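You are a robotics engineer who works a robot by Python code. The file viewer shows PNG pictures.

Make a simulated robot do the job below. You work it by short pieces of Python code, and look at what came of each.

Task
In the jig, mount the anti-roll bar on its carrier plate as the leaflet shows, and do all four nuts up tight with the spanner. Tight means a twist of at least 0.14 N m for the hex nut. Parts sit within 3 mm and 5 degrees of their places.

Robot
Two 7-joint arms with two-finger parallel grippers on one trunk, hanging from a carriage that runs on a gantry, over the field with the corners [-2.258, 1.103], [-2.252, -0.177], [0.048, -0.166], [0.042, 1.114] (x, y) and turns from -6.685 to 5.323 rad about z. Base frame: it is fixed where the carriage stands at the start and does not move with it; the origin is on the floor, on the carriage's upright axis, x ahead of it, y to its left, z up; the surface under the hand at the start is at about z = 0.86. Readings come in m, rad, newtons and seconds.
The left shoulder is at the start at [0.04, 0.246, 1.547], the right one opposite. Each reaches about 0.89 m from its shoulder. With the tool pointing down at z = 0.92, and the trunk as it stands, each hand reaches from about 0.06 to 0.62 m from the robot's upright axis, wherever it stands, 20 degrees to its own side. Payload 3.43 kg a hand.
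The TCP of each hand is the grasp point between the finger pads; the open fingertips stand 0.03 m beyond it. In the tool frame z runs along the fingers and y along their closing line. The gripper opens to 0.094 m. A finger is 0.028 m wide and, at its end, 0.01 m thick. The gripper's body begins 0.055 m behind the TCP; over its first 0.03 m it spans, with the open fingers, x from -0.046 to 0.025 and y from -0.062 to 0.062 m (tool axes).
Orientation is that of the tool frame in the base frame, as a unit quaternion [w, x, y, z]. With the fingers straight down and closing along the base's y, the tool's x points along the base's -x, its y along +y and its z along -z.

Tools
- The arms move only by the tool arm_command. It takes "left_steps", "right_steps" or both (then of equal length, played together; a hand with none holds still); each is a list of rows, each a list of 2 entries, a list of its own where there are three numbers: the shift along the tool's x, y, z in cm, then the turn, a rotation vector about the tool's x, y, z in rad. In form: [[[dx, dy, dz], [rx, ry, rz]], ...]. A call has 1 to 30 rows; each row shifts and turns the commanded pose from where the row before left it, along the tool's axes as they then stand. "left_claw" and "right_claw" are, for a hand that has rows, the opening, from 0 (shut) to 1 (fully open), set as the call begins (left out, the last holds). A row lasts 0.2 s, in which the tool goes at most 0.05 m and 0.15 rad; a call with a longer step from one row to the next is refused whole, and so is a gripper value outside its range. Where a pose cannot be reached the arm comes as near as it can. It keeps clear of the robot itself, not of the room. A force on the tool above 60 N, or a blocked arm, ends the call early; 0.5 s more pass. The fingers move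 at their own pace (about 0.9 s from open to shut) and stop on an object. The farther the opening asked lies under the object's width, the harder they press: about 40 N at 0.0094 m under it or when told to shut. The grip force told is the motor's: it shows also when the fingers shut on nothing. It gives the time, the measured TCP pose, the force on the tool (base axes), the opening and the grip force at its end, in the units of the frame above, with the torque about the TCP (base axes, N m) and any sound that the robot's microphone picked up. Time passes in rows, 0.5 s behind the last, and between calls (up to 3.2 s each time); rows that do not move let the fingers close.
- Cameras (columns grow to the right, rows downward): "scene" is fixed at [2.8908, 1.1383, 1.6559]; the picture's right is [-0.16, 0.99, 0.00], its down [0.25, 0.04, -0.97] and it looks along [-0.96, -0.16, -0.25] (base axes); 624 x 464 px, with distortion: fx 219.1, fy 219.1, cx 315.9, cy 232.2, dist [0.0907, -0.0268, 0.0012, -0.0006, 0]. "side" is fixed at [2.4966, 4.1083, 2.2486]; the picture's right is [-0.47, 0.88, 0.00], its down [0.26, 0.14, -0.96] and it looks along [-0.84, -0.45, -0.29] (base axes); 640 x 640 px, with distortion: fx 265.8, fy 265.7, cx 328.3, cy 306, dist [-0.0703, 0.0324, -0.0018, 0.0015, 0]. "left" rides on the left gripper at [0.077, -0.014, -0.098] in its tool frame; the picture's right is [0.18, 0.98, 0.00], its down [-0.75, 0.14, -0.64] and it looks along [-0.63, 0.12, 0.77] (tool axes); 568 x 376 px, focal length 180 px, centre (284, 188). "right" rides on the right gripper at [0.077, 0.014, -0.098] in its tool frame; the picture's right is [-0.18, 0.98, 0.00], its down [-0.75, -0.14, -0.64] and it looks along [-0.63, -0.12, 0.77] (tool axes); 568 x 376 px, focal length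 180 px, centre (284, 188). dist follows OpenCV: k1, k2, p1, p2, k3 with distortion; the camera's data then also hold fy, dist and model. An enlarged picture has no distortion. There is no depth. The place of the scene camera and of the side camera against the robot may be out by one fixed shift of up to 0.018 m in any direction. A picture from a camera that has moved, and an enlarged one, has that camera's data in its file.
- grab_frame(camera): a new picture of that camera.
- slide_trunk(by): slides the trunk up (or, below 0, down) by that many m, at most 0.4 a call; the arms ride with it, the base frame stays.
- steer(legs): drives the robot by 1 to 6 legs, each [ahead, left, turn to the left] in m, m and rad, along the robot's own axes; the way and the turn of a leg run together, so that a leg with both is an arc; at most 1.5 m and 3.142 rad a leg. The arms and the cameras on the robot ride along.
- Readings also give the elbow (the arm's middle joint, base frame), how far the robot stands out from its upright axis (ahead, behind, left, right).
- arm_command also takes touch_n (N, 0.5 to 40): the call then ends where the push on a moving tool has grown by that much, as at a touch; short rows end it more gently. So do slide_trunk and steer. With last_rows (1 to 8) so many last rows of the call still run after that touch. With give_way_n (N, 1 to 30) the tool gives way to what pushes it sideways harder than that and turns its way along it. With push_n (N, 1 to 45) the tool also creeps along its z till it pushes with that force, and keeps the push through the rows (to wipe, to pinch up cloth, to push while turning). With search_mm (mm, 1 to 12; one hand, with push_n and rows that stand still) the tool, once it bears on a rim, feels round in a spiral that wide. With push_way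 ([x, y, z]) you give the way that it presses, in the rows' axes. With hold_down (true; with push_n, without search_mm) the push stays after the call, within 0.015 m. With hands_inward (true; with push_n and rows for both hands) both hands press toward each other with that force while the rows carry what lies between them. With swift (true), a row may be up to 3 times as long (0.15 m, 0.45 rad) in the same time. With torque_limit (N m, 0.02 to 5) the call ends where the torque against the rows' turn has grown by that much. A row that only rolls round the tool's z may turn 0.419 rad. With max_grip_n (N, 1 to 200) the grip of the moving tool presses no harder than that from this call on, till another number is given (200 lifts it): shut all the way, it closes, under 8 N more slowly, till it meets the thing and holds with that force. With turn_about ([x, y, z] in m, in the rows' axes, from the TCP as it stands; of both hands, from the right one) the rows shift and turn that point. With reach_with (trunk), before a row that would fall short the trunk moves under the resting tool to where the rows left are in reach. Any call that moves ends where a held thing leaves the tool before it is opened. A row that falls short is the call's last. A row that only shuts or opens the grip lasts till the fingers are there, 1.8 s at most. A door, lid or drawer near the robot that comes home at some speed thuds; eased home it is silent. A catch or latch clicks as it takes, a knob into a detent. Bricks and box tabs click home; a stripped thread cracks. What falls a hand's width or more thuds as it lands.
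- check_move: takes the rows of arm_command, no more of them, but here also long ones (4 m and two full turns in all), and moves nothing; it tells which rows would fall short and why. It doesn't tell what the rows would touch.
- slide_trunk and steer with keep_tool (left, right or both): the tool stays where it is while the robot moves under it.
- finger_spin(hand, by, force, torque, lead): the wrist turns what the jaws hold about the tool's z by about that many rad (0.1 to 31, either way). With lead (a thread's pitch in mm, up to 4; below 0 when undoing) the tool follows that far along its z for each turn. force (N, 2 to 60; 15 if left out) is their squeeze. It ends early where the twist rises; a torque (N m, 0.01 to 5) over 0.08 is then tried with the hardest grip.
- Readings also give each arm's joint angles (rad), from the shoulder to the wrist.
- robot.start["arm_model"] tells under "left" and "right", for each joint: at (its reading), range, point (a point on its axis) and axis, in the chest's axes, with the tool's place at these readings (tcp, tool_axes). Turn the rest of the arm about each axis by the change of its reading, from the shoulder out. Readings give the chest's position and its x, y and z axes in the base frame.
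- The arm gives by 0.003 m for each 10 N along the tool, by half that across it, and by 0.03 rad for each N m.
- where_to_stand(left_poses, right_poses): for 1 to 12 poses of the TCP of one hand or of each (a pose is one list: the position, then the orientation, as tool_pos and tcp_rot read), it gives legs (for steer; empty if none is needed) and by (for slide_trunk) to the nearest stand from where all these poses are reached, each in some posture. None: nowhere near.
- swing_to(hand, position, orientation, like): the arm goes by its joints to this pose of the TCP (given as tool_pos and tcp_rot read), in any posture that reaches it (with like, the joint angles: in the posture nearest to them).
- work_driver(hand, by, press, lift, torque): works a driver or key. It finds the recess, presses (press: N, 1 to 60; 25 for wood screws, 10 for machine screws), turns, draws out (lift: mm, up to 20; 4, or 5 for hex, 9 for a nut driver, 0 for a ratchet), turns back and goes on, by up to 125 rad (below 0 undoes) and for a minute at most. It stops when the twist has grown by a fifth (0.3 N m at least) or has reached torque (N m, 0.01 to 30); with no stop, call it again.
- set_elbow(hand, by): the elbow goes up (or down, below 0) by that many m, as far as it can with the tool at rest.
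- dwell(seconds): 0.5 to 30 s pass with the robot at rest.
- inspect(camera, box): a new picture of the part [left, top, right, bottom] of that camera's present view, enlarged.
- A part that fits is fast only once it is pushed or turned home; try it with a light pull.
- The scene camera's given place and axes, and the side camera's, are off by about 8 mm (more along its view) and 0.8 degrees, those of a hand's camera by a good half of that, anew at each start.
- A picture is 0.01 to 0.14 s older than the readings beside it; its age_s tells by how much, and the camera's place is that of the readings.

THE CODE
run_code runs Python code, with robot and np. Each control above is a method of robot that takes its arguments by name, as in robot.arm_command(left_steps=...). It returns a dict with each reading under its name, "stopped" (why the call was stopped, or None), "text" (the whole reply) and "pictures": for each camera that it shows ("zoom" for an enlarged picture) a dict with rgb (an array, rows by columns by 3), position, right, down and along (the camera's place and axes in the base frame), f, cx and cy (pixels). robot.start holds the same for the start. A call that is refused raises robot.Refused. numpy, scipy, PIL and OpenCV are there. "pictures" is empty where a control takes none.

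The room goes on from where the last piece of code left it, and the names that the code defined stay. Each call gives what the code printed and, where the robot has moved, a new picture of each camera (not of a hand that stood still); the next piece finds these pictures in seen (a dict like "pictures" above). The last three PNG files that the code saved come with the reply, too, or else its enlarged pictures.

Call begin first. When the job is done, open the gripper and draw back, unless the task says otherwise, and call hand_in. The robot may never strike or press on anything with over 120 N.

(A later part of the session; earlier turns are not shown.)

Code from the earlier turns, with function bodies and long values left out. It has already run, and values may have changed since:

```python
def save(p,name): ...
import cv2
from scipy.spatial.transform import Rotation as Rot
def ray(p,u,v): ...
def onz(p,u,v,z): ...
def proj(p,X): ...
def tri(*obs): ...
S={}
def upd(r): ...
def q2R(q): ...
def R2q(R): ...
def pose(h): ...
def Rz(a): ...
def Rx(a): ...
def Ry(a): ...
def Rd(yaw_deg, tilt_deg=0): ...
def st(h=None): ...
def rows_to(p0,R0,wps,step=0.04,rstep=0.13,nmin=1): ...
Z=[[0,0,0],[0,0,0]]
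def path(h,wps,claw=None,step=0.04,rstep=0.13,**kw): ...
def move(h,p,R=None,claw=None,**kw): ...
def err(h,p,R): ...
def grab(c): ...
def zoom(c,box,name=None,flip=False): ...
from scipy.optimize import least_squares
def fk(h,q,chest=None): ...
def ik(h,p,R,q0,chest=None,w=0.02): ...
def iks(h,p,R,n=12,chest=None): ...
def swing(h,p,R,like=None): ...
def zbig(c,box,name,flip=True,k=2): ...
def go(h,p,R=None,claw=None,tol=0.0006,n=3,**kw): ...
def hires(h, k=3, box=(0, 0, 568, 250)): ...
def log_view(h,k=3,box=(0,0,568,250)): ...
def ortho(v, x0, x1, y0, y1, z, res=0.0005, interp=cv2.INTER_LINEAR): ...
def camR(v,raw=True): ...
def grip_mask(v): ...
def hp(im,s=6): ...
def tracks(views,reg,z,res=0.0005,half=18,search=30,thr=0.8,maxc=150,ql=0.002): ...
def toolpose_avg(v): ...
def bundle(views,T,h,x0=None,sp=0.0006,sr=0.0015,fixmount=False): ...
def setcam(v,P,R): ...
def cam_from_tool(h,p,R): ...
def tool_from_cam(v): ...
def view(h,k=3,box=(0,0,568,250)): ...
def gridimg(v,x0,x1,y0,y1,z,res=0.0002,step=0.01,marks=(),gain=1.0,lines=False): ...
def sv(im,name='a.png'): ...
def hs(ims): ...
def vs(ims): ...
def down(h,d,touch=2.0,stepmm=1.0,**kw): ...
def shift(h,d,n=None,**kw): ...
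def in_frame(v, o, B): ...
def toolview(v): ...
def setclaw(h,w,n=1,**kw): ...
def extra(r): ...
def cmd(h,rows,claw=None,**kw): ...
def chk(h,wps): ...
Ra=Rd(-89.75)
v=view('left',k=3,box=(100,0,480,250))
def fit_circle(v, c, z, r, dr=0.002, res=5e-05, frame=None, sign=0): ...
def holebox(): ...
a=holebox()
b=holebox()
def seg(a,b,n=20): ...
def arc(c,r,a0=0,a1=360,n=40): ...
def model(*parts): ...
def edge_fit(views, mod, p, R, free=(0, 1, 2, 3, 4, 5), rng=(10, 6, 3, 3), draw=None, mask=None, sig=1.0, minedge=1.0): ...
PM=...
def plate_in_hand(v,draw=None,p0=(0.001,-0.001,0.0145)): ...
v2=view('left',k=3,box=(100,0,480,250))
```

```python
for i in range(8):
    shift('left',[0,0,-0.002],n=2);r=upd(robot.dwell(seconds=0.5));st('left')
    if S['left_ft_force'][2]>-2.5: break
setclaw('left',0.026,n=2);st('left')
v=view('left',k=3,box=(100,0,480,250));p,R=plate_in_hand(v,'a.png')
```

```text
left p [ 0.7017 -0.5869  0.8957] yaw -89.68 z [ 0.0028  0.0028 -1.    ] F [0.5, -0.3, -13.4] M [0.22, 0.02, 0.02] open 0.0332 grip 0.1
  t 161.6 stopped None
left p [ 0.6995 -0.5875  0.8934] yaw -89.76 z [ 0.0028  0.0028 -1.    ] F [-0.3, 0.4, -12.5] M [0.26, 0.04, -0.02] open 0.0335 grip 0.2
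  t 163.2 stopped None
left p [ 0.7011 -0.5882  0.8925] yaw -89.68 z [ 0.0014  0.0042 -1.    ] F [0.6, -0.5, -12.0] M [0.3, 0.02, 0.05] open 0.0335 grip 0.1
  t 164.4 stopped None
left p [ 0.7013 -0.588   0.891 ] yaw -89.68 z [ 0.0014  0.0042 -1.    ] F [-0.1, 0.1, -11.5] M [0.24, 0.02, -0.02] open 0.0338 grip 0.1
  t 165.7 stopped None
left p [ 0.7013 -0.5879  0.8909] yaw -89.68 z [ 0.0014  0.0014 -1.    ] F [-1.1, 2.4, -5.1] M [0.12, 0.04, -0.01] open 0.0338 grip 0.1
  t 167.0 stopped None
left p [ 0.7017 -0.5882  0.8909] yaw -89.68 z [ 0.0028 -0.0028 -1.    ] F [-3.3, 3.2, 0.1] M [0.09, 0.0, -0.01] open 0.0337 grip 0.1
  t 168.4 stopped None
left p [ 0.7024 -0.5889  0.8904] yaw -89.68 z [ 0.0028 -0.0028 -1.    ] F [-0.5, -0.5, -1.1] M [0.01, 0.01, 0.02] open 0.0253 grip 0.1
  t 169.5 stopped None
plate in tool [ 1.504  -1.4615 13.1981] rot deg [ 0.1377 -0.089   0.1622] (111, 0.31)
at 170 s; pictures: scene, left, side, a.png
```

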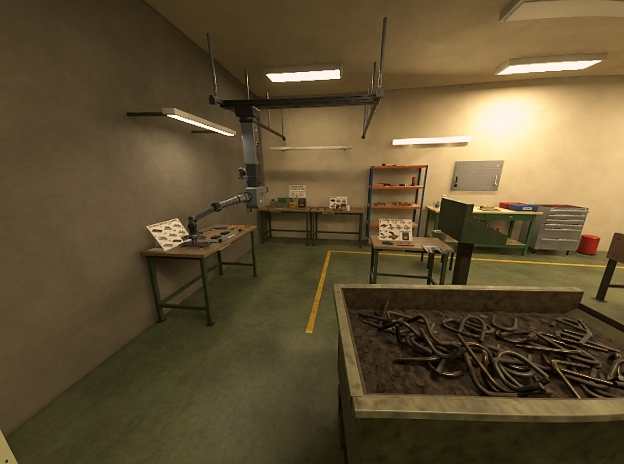

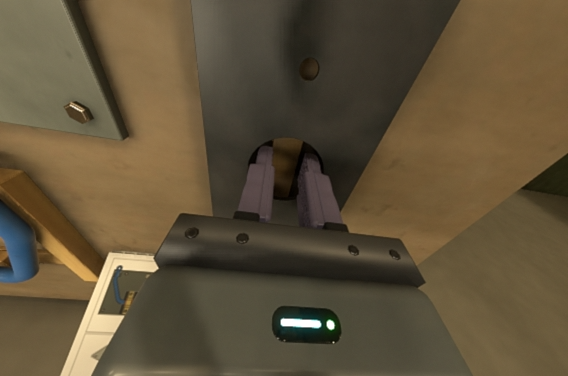

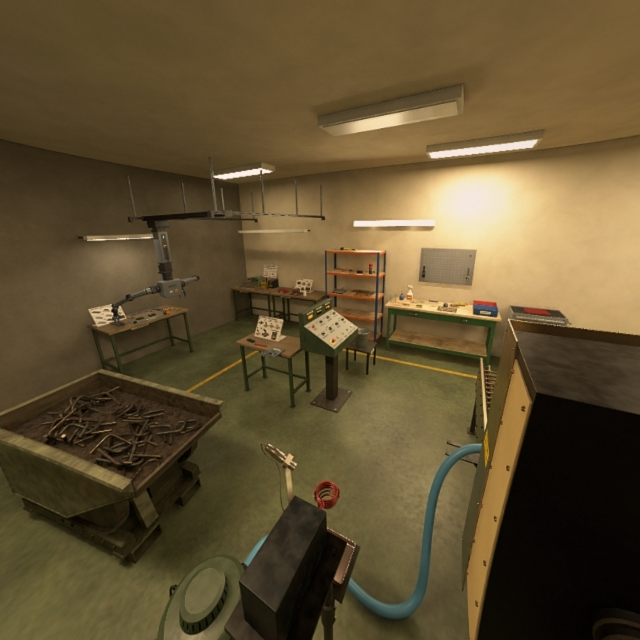

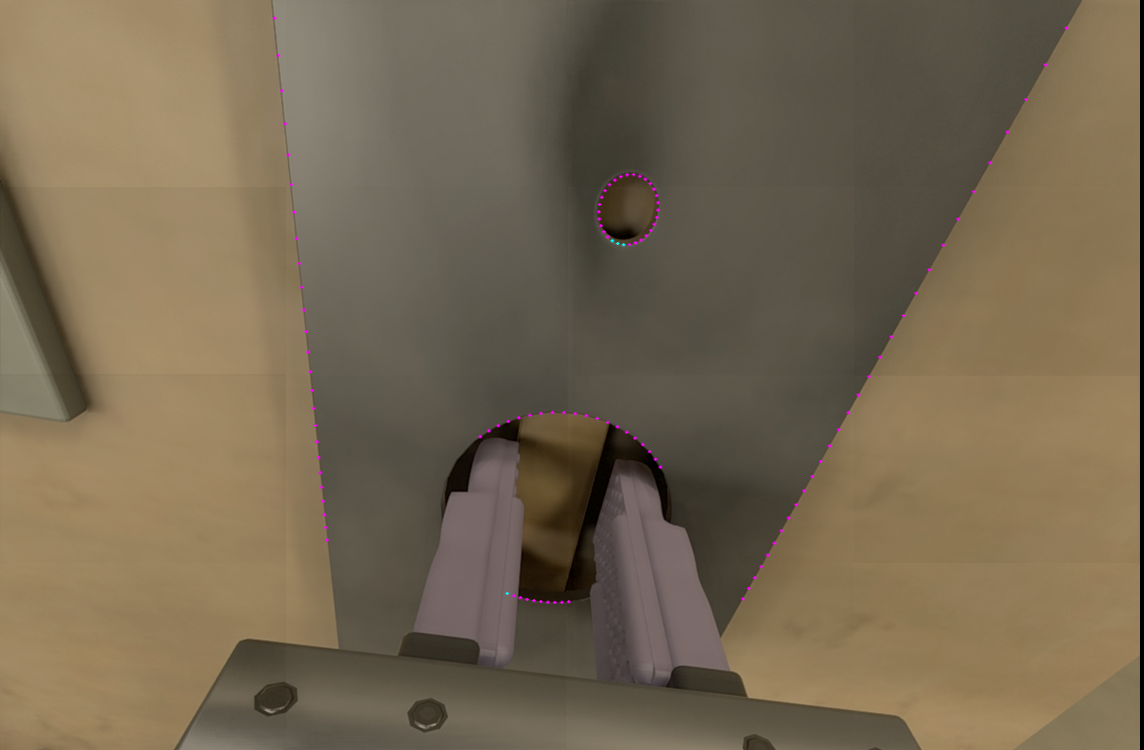

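```python
def tshift(h,d,n=1,**kw):
    return cmd(h,[[[float(t) for t in np.array(d)*100/n],[0,0,0]]]*n+[Z],**kw)
FC=np.array([-0.0005,-0.0005])
for i in range(4):
    d=p[:2]-FC
    if np.abs(d).max()<0.0002: break
    tshift('left',[d[0],d[1],0]);v=view('left',k=3,box=(100,0,480,250));p,R=plate_in_hand(v,p0=(FC[0],FC[1],0.0135))
setclaw('left',0.06,n=2);st('left')
v=view('left',k=3,box=(100,0,480,250));p,R=plate_in_hand(v,p0=p)
shift('left',[0,0,0.014],n=7);r=upd(robot.dwell(seconds=0.6));st('left')
v=view('left',k=3,box=(100,0,480,250));p,R=plate_in_hand(v,p0=p)
r=upd(robot.dwell(seconds=10));st('left')
v=view('left',k=3,box=(100,0,480,250));p,R=plate_in_hand(v,'a.png',p0=p)
```

```text
plate in tool [-1.0611 -1.4826 13.0133] rot deg [0.3488 0.0629 0.0696] (111, 0.25)
plate in tool [-0.3232  0.1076 12.9802] rot deg [0.3228 0.1481 0.0012] (114, 0.28)
plate in tool [-0.2986 -0.0591 13.0232] rot deg [0.3906 0.1012 0.0287] (112, 0.26)
plate in tool [-0.5167 -0.1638 13.1109] rot deg [0.2188 0.1286 0.0264] (113, 0.24)
left p [ 0.7012 -0.5874  0.8909] yaw -89.84 z [ 0.0028 -0.0028 -1.    ] F [-0.9, 0.2, 0.2] M [0.0, -0.03, -0.02] open 0.0338 grip 0.0
  t 176.9 stopped None
plate in tool [-0.2288 -0.4191 13.129 ] rot deg [ 0.2305 -0.0771  0.1014] (113, 0.29)
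left p [ 0.7    -0.5858  0.8981] yaw -89.68 z [ 0.0014 -0.0014 -1.    ] F [0.5, 0.4, -14.6] M [-0.01, 0.03, 0.01] open 0.0339 grip 0.0
  t 181.3 stopped None
plate in tool [-0.1909 -0.4347 13.1628] rot deg [ 0.1882 -0.0977  0.1055] (112, 0.3)
left p [ 0.7    -0.5858  0.898 ] yaw -89.68 z [ 0.0014 -0.0014 -1.    ] F [-0.5, -0.7, -13.9] M [0.0, 0.0, -0.01] open 0.0339 grip 0.0
  t 193.3 stopped None
plate in tool [-0.2133 -0.4973 13.2627] rot deg [ 0.0722 -0.0649  0.1044] (112, 0.31)
at 195 s; pictures: scene, left, side, a.png
```

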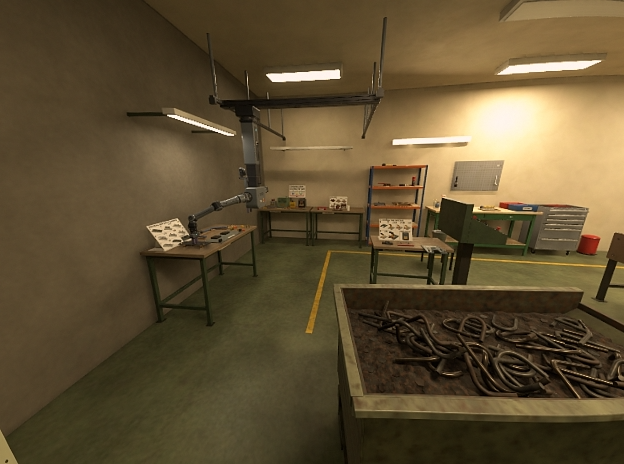

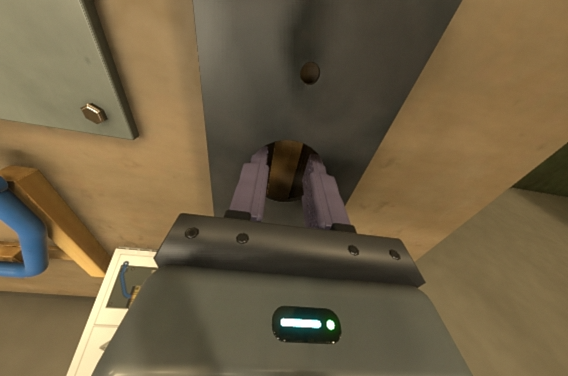

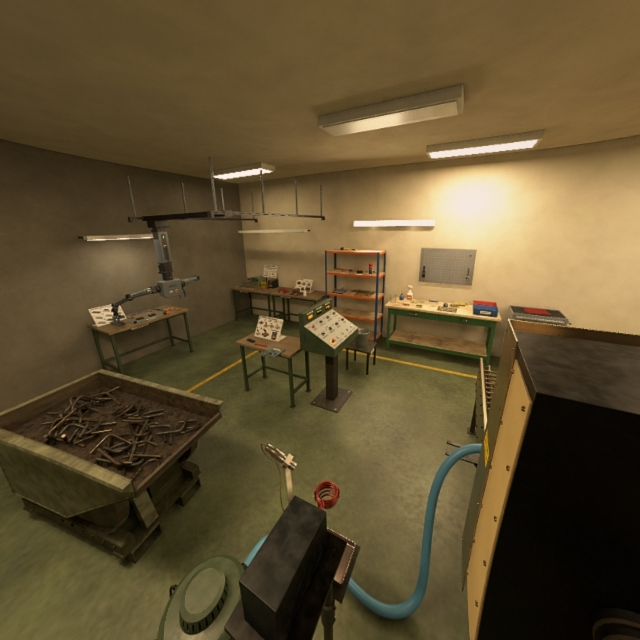

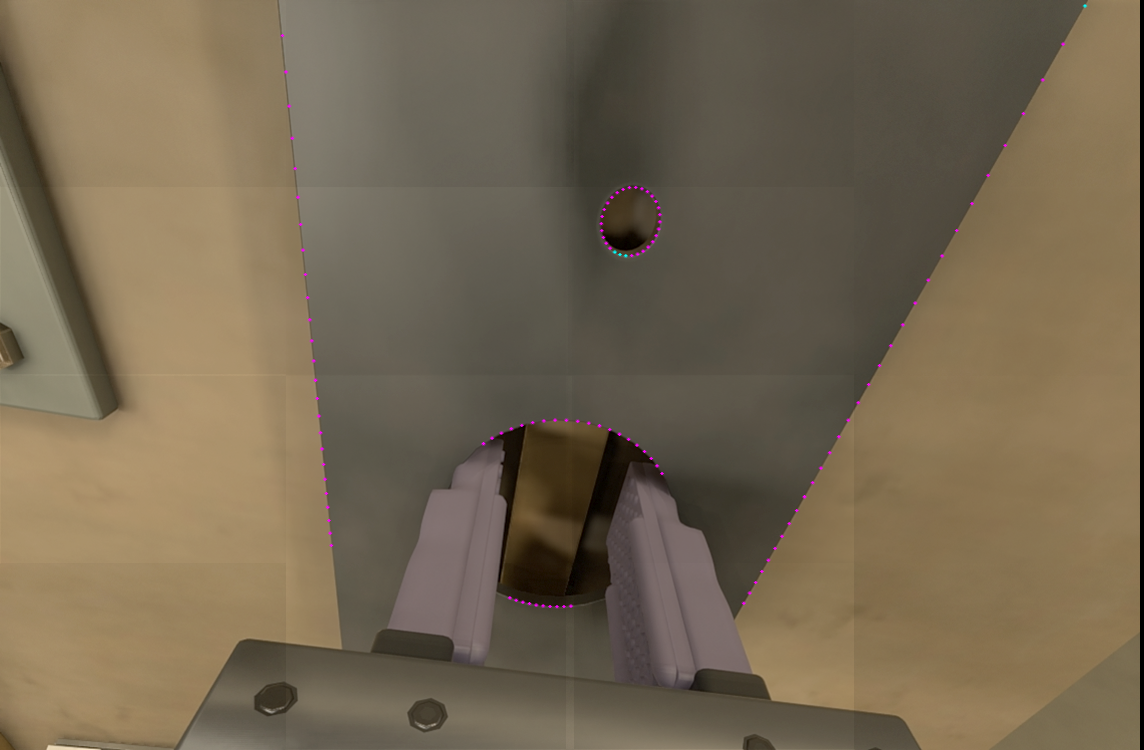

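```python
def smooth_rows(p0,R0,p1,R1,n):
    rv=Rot.from_matrix(R0.T@R1).as_rotvec();s=lambda t:t*t*(3-2*t)
    wps=[(p0+(np.array(p1)-p0)*s(i/n),R0@Rot.from_rotvec(rv*s(i/n)).as_matrix()) for i in range(1,n+1)]
    return rows_to(p0,R0,wps,0.05,0.15)
def smove(h,p1,R1=None,n=None,claw=None,speed=0.12,**kw):
    p0,R0=pose(h)
    if R1 is None: R1=R0
    if n is None:
        n=int(max(3,np.ceil(np.linalg.norm(np.array(p1)-p0)/speed/0.2*1.5),np.ceil(Rot.from_matrix(R0.T@R1).magnitude()/0.09)))
    rows=smooth_rows(p0,R0,p1,R1,n)
    while rows:
        r=cmd(h,rows[:30],claw,**kw);rows=rows[30:]
        if r['stopped'] or r['short']: break
    return r
JC=np.array([0.30025,-0.52915]);JY=0.27
Rb=Rd(-180+JY)
print(chk('left',[([0.70,-0.586,0.955],Ra),([0.62,-0.53,0.955],Ra),([JC[0],JC[1],0.955],Rb),([JC[0],JC[1],0.895],Rb)]))
smove('left',[0.70,-0.580,0.958],Ra,n=10);st('left')
smove('left',[0.62,-0.53,0.958],Ra,n=12);st('left')
v=view('left',k=2,box=(100,0,480,250));p,R=plate_in_hand(v,'a.png',p0=p)
```

```text
every row is in reach
left p [ 0.6992 -0.5806  0.9589] yaw -89.68 z [ 0.0014 -0.0014 -1.    ] F [-0.6, 0.0, -14.6] M [0.03, 0.01, 0.02] open 0.0339 grip 0.1
  t 199.7 stopped None
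left p [ 0.6223 -0.5283  0.9583] yaw -89.68 z [ 0.0014 -0.0014 -1.    ] F [-0.5, 0.6, -15.5] M [0.0, -0.01, -0.02] open 0.0339 grip 0.0
  t 202.5 stopped None
plate in tool [-0.2405 -0.701  13.4676] rot deg [-0.3547  0.2073 -0.0937] (112, 0.24)
at 203 s; pictures: scene, left, side, a.png
```

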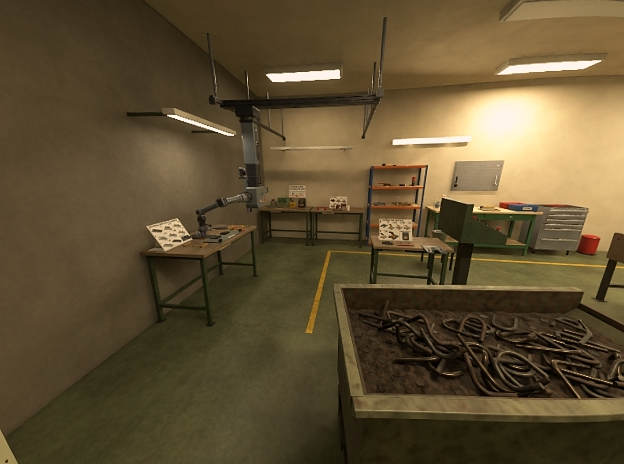

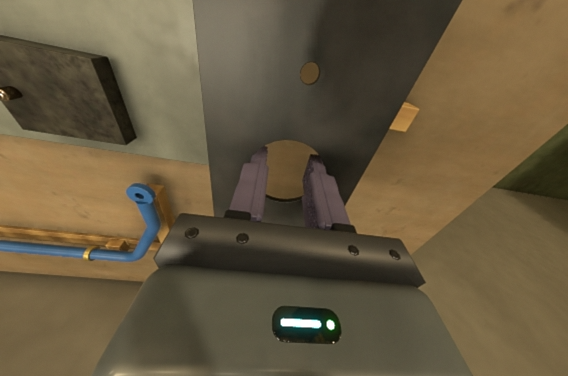

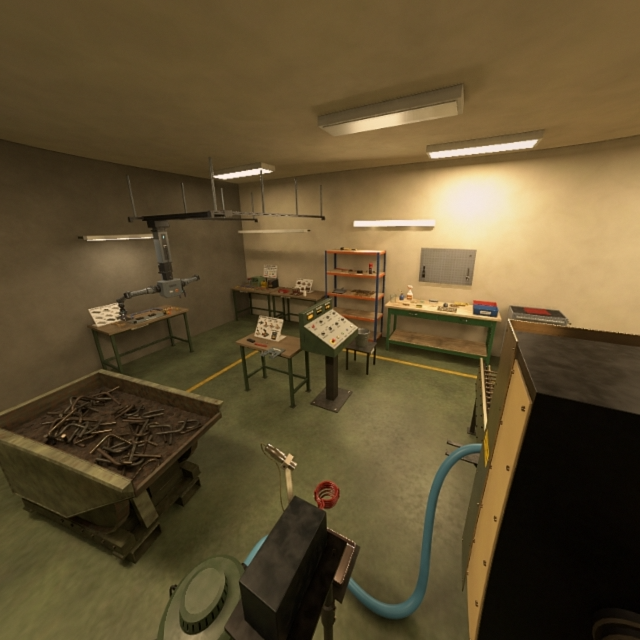

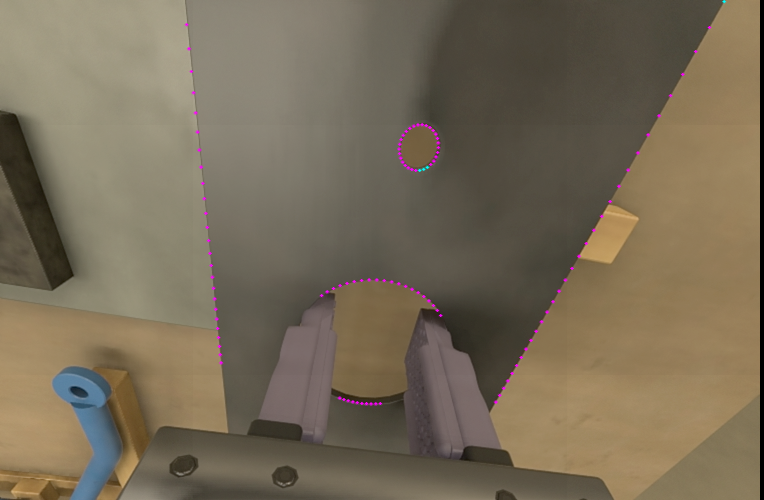

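```python
smove('left',[JC[0],JC[1],0.958],Rb,n=28);st('left')
smove('left',[JC[0],JC[1],0.920],Rb,n=8);st('left')
go('left',[JC[0],JC[1],0.920],Rb,n=1);st('left')
v=view('left',k=3,box=(0,0,568,250));p,R=plate_in_hand(v,'a.png',p0=p)
tp,tR=tool_from_cam(v);print('plate centre',tp+tR@p,'axes',tR@R)
b=holebox();sv(b['rgb'],'b.png')
sv(gridimg(v,0.2,0.46,-0.62,-0.44,0.8803,0.0003,gain=1.4,marks=[(0.3702,-0.5288,0.00475)]),'c.png')
```

```text
left p [ 0.2997 -0.5282  0.96  ] yaw -179.77 z [-0.002  0.006 -1.   ] F [0.2, -0.3, -14.7] M [0.0, 0.03, -0.02] open 0.0339 grip 0.1
  t 211.0 stopped None
left p [ 0.3    -0.5302  0.9199] yaw 179.89 z [-0.002  0.004 -1.   ] F [0.4, -0.2, -14.1] M [0.0, 0.01, 0.02] open 0.0342 grip 0.0
  t 213.1 stopped None
left p [ 0.3009 -0.5296  0.9212] yaw -179.54 z [-0.002 -0.006 -1.   ] F [-0.1, 0.5, -14.1] M [-0.02, 0.02, 0.0] open 0.0342 grip 0.0
  t 214.4 stopped None
plate in tool [-0.1791 -0.5065 13.3794] rot deg [0.0575 0.0762 0.0094] (109, 0.21)
plate centre [ 0.3012 -0.5291  0.9073] axes [[ 1.      0.007   0.001 ]
 [ 0.0071 -1.     -0.0051]
 [ 0.001   0.0052 -1.    ]]
at 219 s; pictures: scene, left, side, a.png, b.png, c.png
```

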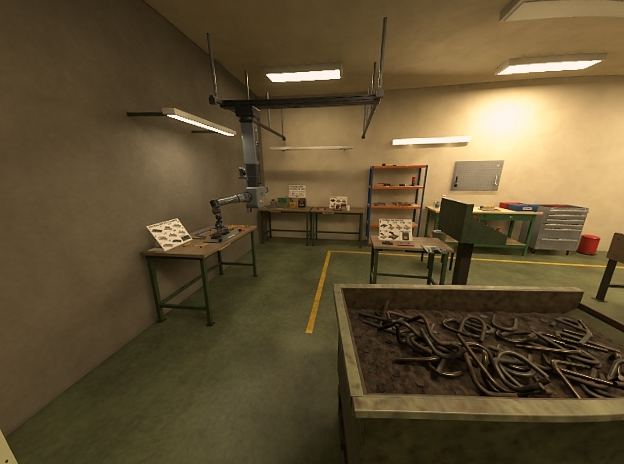

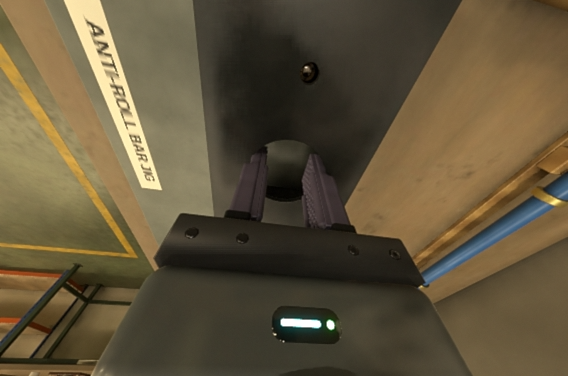

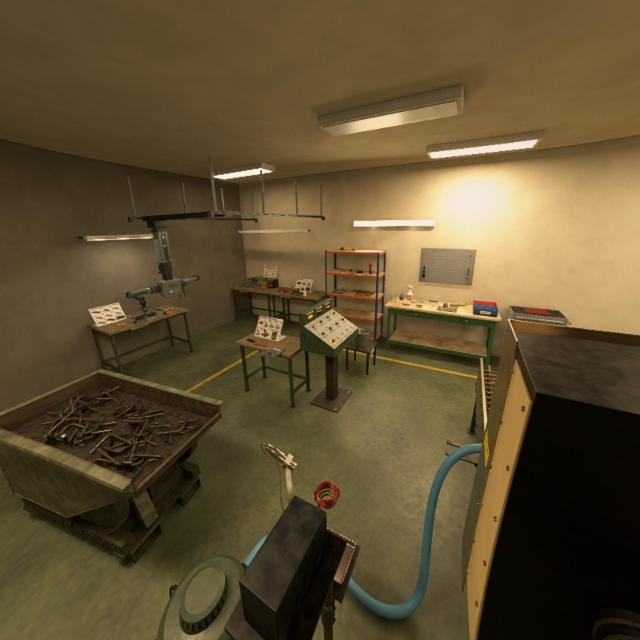

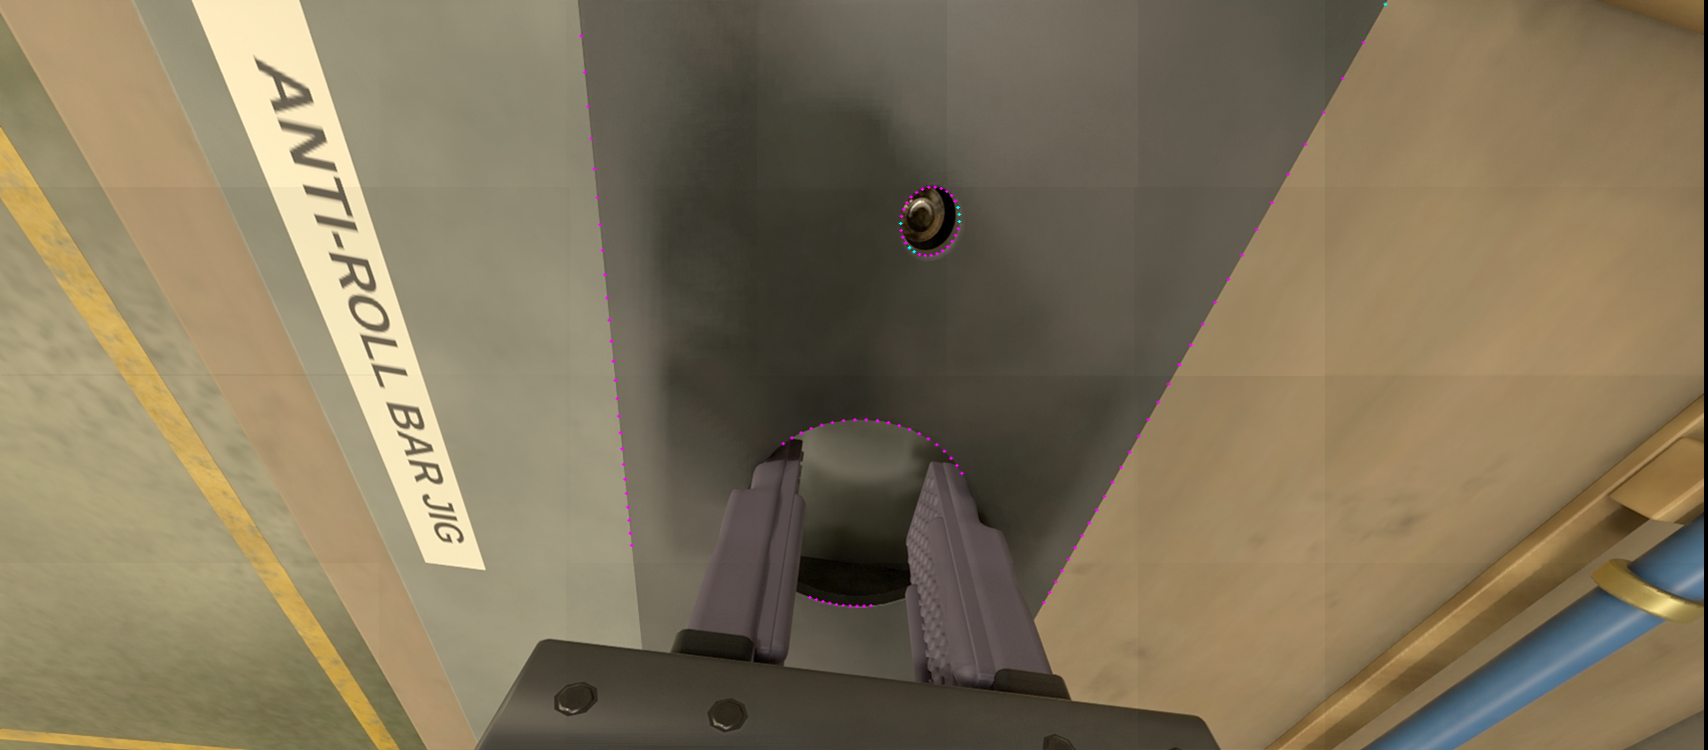

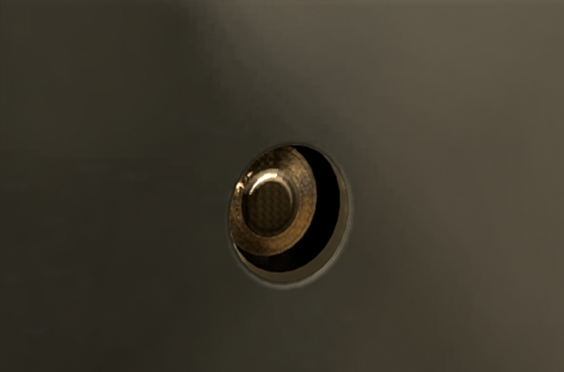

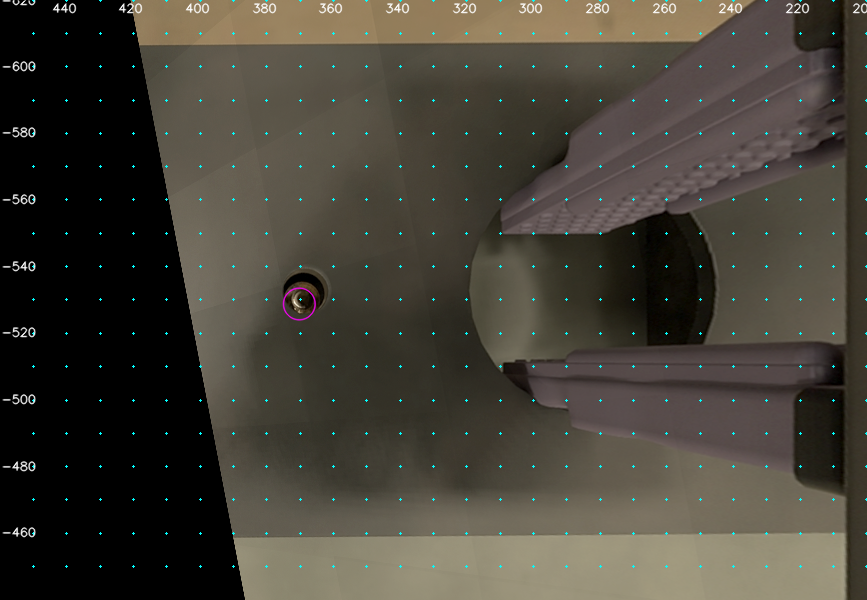

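```python
tb=toolview(b)
pt=onz(tb,268,205,0.0262);print('pin in tool',pt*1000,'hole',(p+R@[0.07,0,0])*1000)
d=pt-(p+R@[0.07,0,0]);tshift('left',[d[0],d[1]*0.8,0])
for i in range(12):
    shift('left',[0,0,-0.003],n=3);r=upd(robot.dwell(seconds=0.5));st('left')
    if S['left_ft_force'][2]>-9: break
b=holebox();sv(b['rgb'],'b.png')
v=view('left',k=2,box=(100,0,480,250));p,R=plate_in_hand(v,'a.png',p0=p)
tp,tR=tool_from_cam(v);print('plate centre',tp+tR@p,'axes',tR@R)
```

```text
pin in tool [69.0161 -0.8838 26.2   ] hole [69.8208 -0.495  13.2863]
left p [ 0.2993 -0.5283  0.9179] yaw -179.54 z [-0.002 -0.006 -1.   ] F [-0.1, -0.7, -13.9] M [0.02, -0.01, -0.03] open 0.0342 grip 0.1
  t 223.4 stopped None
left p [ 0.3009 -0.5294  0.9147] yaw -179.54 z [-0.002 -0.006 -1.   ] F [0.5, 0.9, -14.4] M [0.01, 0.0, 0.03] open 0.0342 grip 0.1
  t 225.0 stopped None
left p [ 0.2999 -0.5282  0.9109] yaw -179.54 z [-0.002 -0.006 -1.   ] F [-0.2, 0.5, -14.2] M [0.01, -0.03, -0.02] open 0.0342 grip 0.1
  t 226.7 stopped None
left p [ 0.3001 -0.5293  0.9096] yaw -179.89 z [ 0.    -0.004 -1.   ] F [-0.8, -2.5, -13.9] M [0.0, 0.0, -0.05] open 0.0342 grip 0.1
  t 228.4 stopped None
left p [ 0.3005 -0.5295  0.9066] yaw -179.89 z [ 0.    -0.004 -1.   ] F [-1.4, -3.3, -13.6] M [-0.09, 0.0, -0.04] open 0.0342 grip 0.1
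  t 230.0 stopped None
left p [ 0.3009 -0.529   0.903 ] yaw -179.89 z [-0.002 -0.002 -1.   ] F [-3.4, -1.0, -13.4] M [-0.01, 0.02, -0.03] open 0.0342 grip 0.1
  t 231.6 stopped None
left p [ 0.301  -0.5292  0.8989] yaw -179.89 z [-0.002 -0.002 -1.   ] F [-0.7, -0.9, -14.2] M [-0.02, 0.04, -0.05] open 0.0342 grip 0.0
  t 233.2 stopped None
left p [ 0.3013 -0.531   0.8981] yaw -179.66 z [-0.002 -0.    -1.   ] F [-2.6, 0.8, -4.8] M [0.3, -0.53, 0.07] open 0.0342 grip 0.1
  t 234.8 stopped None
plate in tool [-0.1125 -0.4341 13.3851] rot deg [0.2728 0.1068 0.0317] (108, 0.18)
plate centre [ 0.3015 -0.5296  0.8851] axes [[ 1.      0.0049  0.0006]
 [ 0.0049 -1.      0.0038]
 [ 0.0006 -0.0038 -1.    ]]
at 236 s; pictures: scene, left, side, b.png, a.png
```

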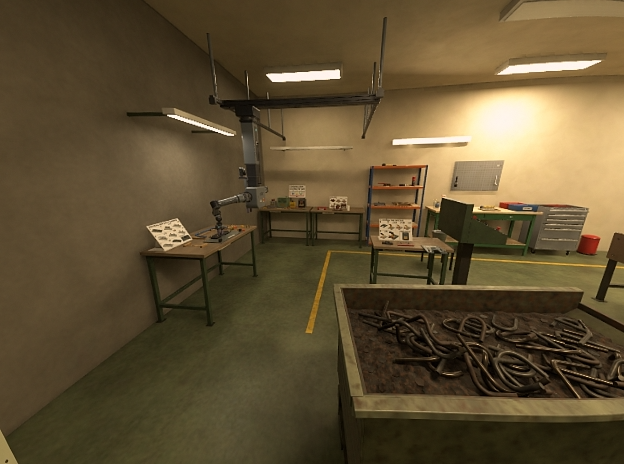

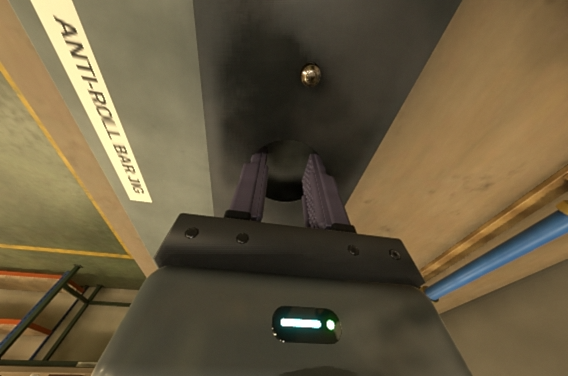

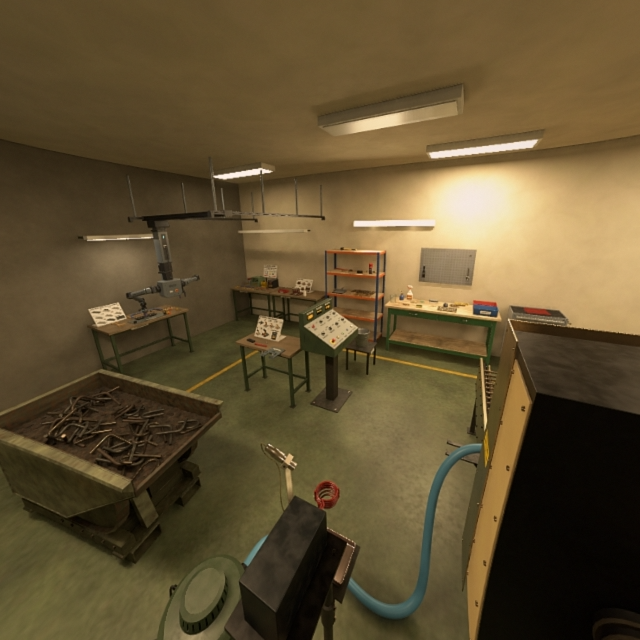

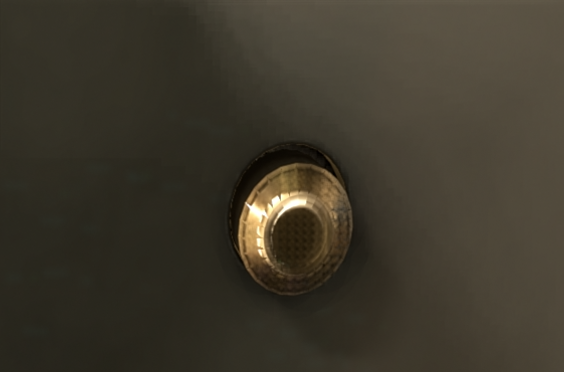

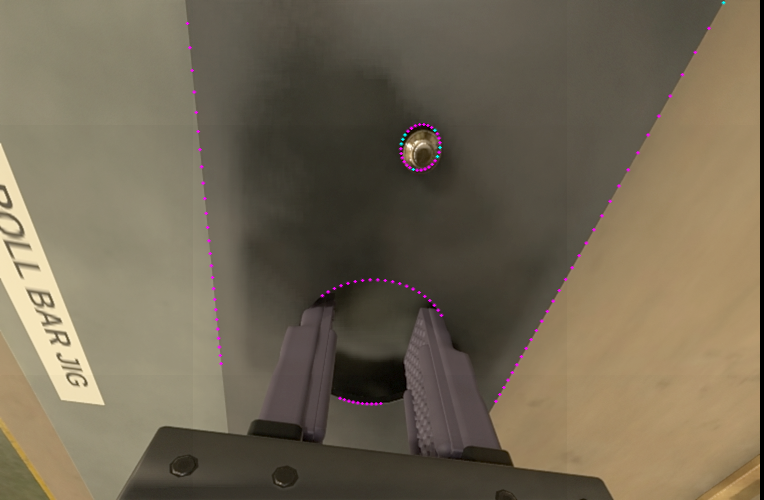

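```python
shift('left',[0,0,-0.001]);st('left')
setclaw('left',0.02,n=2);st('left')
shift('left',[0,0,0.07],n=5);setclaw('left',0.094)
SV=[]
ps=[([0.30,-0.575,1.0],Rd(-95)),([0.16,-0.56,0.99],Rd(-120)),([0.02,-0.50,1.0],Rd(-150)),([-0.08,-0.52,1.0],Rd(-120))]
print(chk('left',ps))
```

```text
left p [ 0.3013 -0.5311  0.8981] yaw -179.66 z [-0.002 -0.    -1.   ] F [-3.3, 0.0, -3.7] M [0.34, -0.54, -0.09] open 0.0342 grip 0.2
  t 238.6 stopped None
left p [ 0.3017 -0.5292  0.9001] yaw -179.77 z [ 0.006 -0.002 -1.   ] F [0.0, 0.5, 0.0] M [0.04, 0.02, -0.02] open 0.0198 grip 0.0
  t 239.8 stopped None
every row is in reach
at 242 s; pictures: scene, left, side
```

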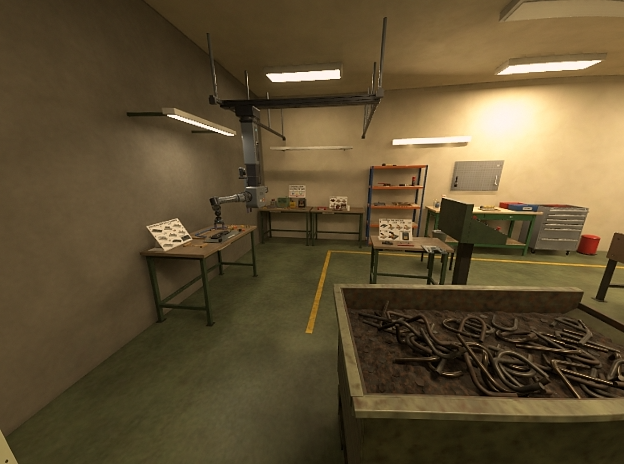

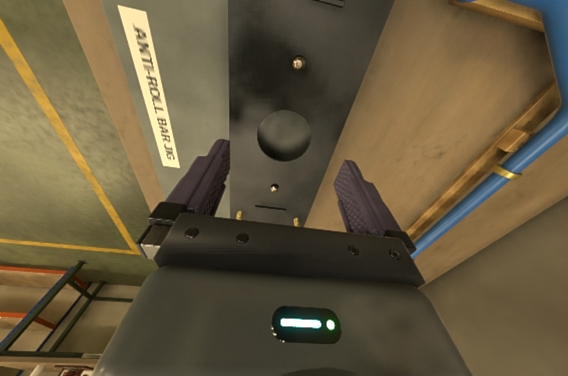

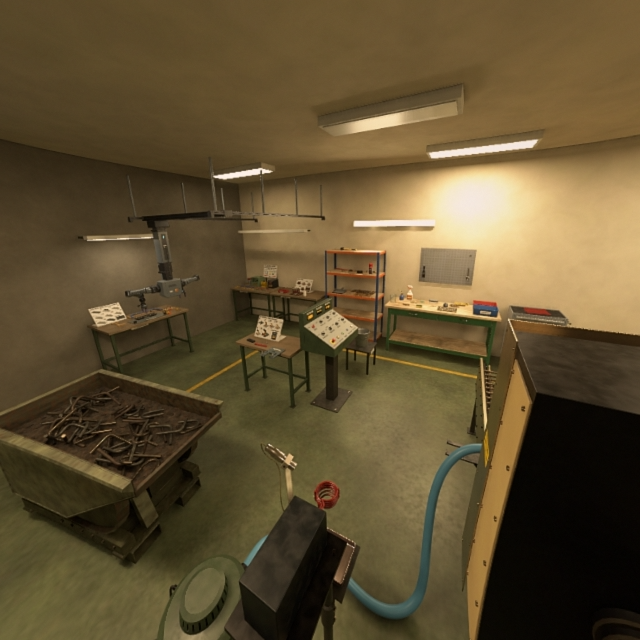

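```python
for p_,R_ in ps:
    move('left',p_,R_); upd(robot.dwell(seconds=0.5)); SV.append(view('left'))
st();print(S['left_joint angles'],S['chest position'])
sv(vs([gridimg(SV[0],0.12,0.48,-0.60,-0.46,0.8853,0.0003,gain=1.5),gridimg(SV[1],0.12,0.48,-0.60,-0.46,0.8853,0.0003,gain=1.5)]),'a.png')
sv(hs([gridimg(SV[i],-0.3,0.12,-0.76,-0.3,0.865,0.0005,gain=1.2,step=0.02) for i in(2,3)]),'b.png')
sv(SV[3]['rgb'],'c.png')
```

```text
left p [-0.0773 -0.5185  0.9996] yaw -119.74 z [-0.0027  0.0007 -1.    ] F [0.7, 0.5, -0.4] M [0.01, 0.02, -0.05] open 0.0936 grip 0.3
right p [-0.338  -0.4159  1.0928] yaw -88.38 z [ 0.0014 -0.0014 -1.    ] F [0.1, 0.7, -0.2] M [-0.03, 0.0, -0.01] open 0.0939 grip 0.0
  t 251.2 stopped None
[1.574, -0.206, -1.887, 1.461, -1.255, 0.04, 2.693] [0.035, -0.1389, 1.3628]
at 251 s; pictures: scene, left, side, a.png, b.png, c.png
```

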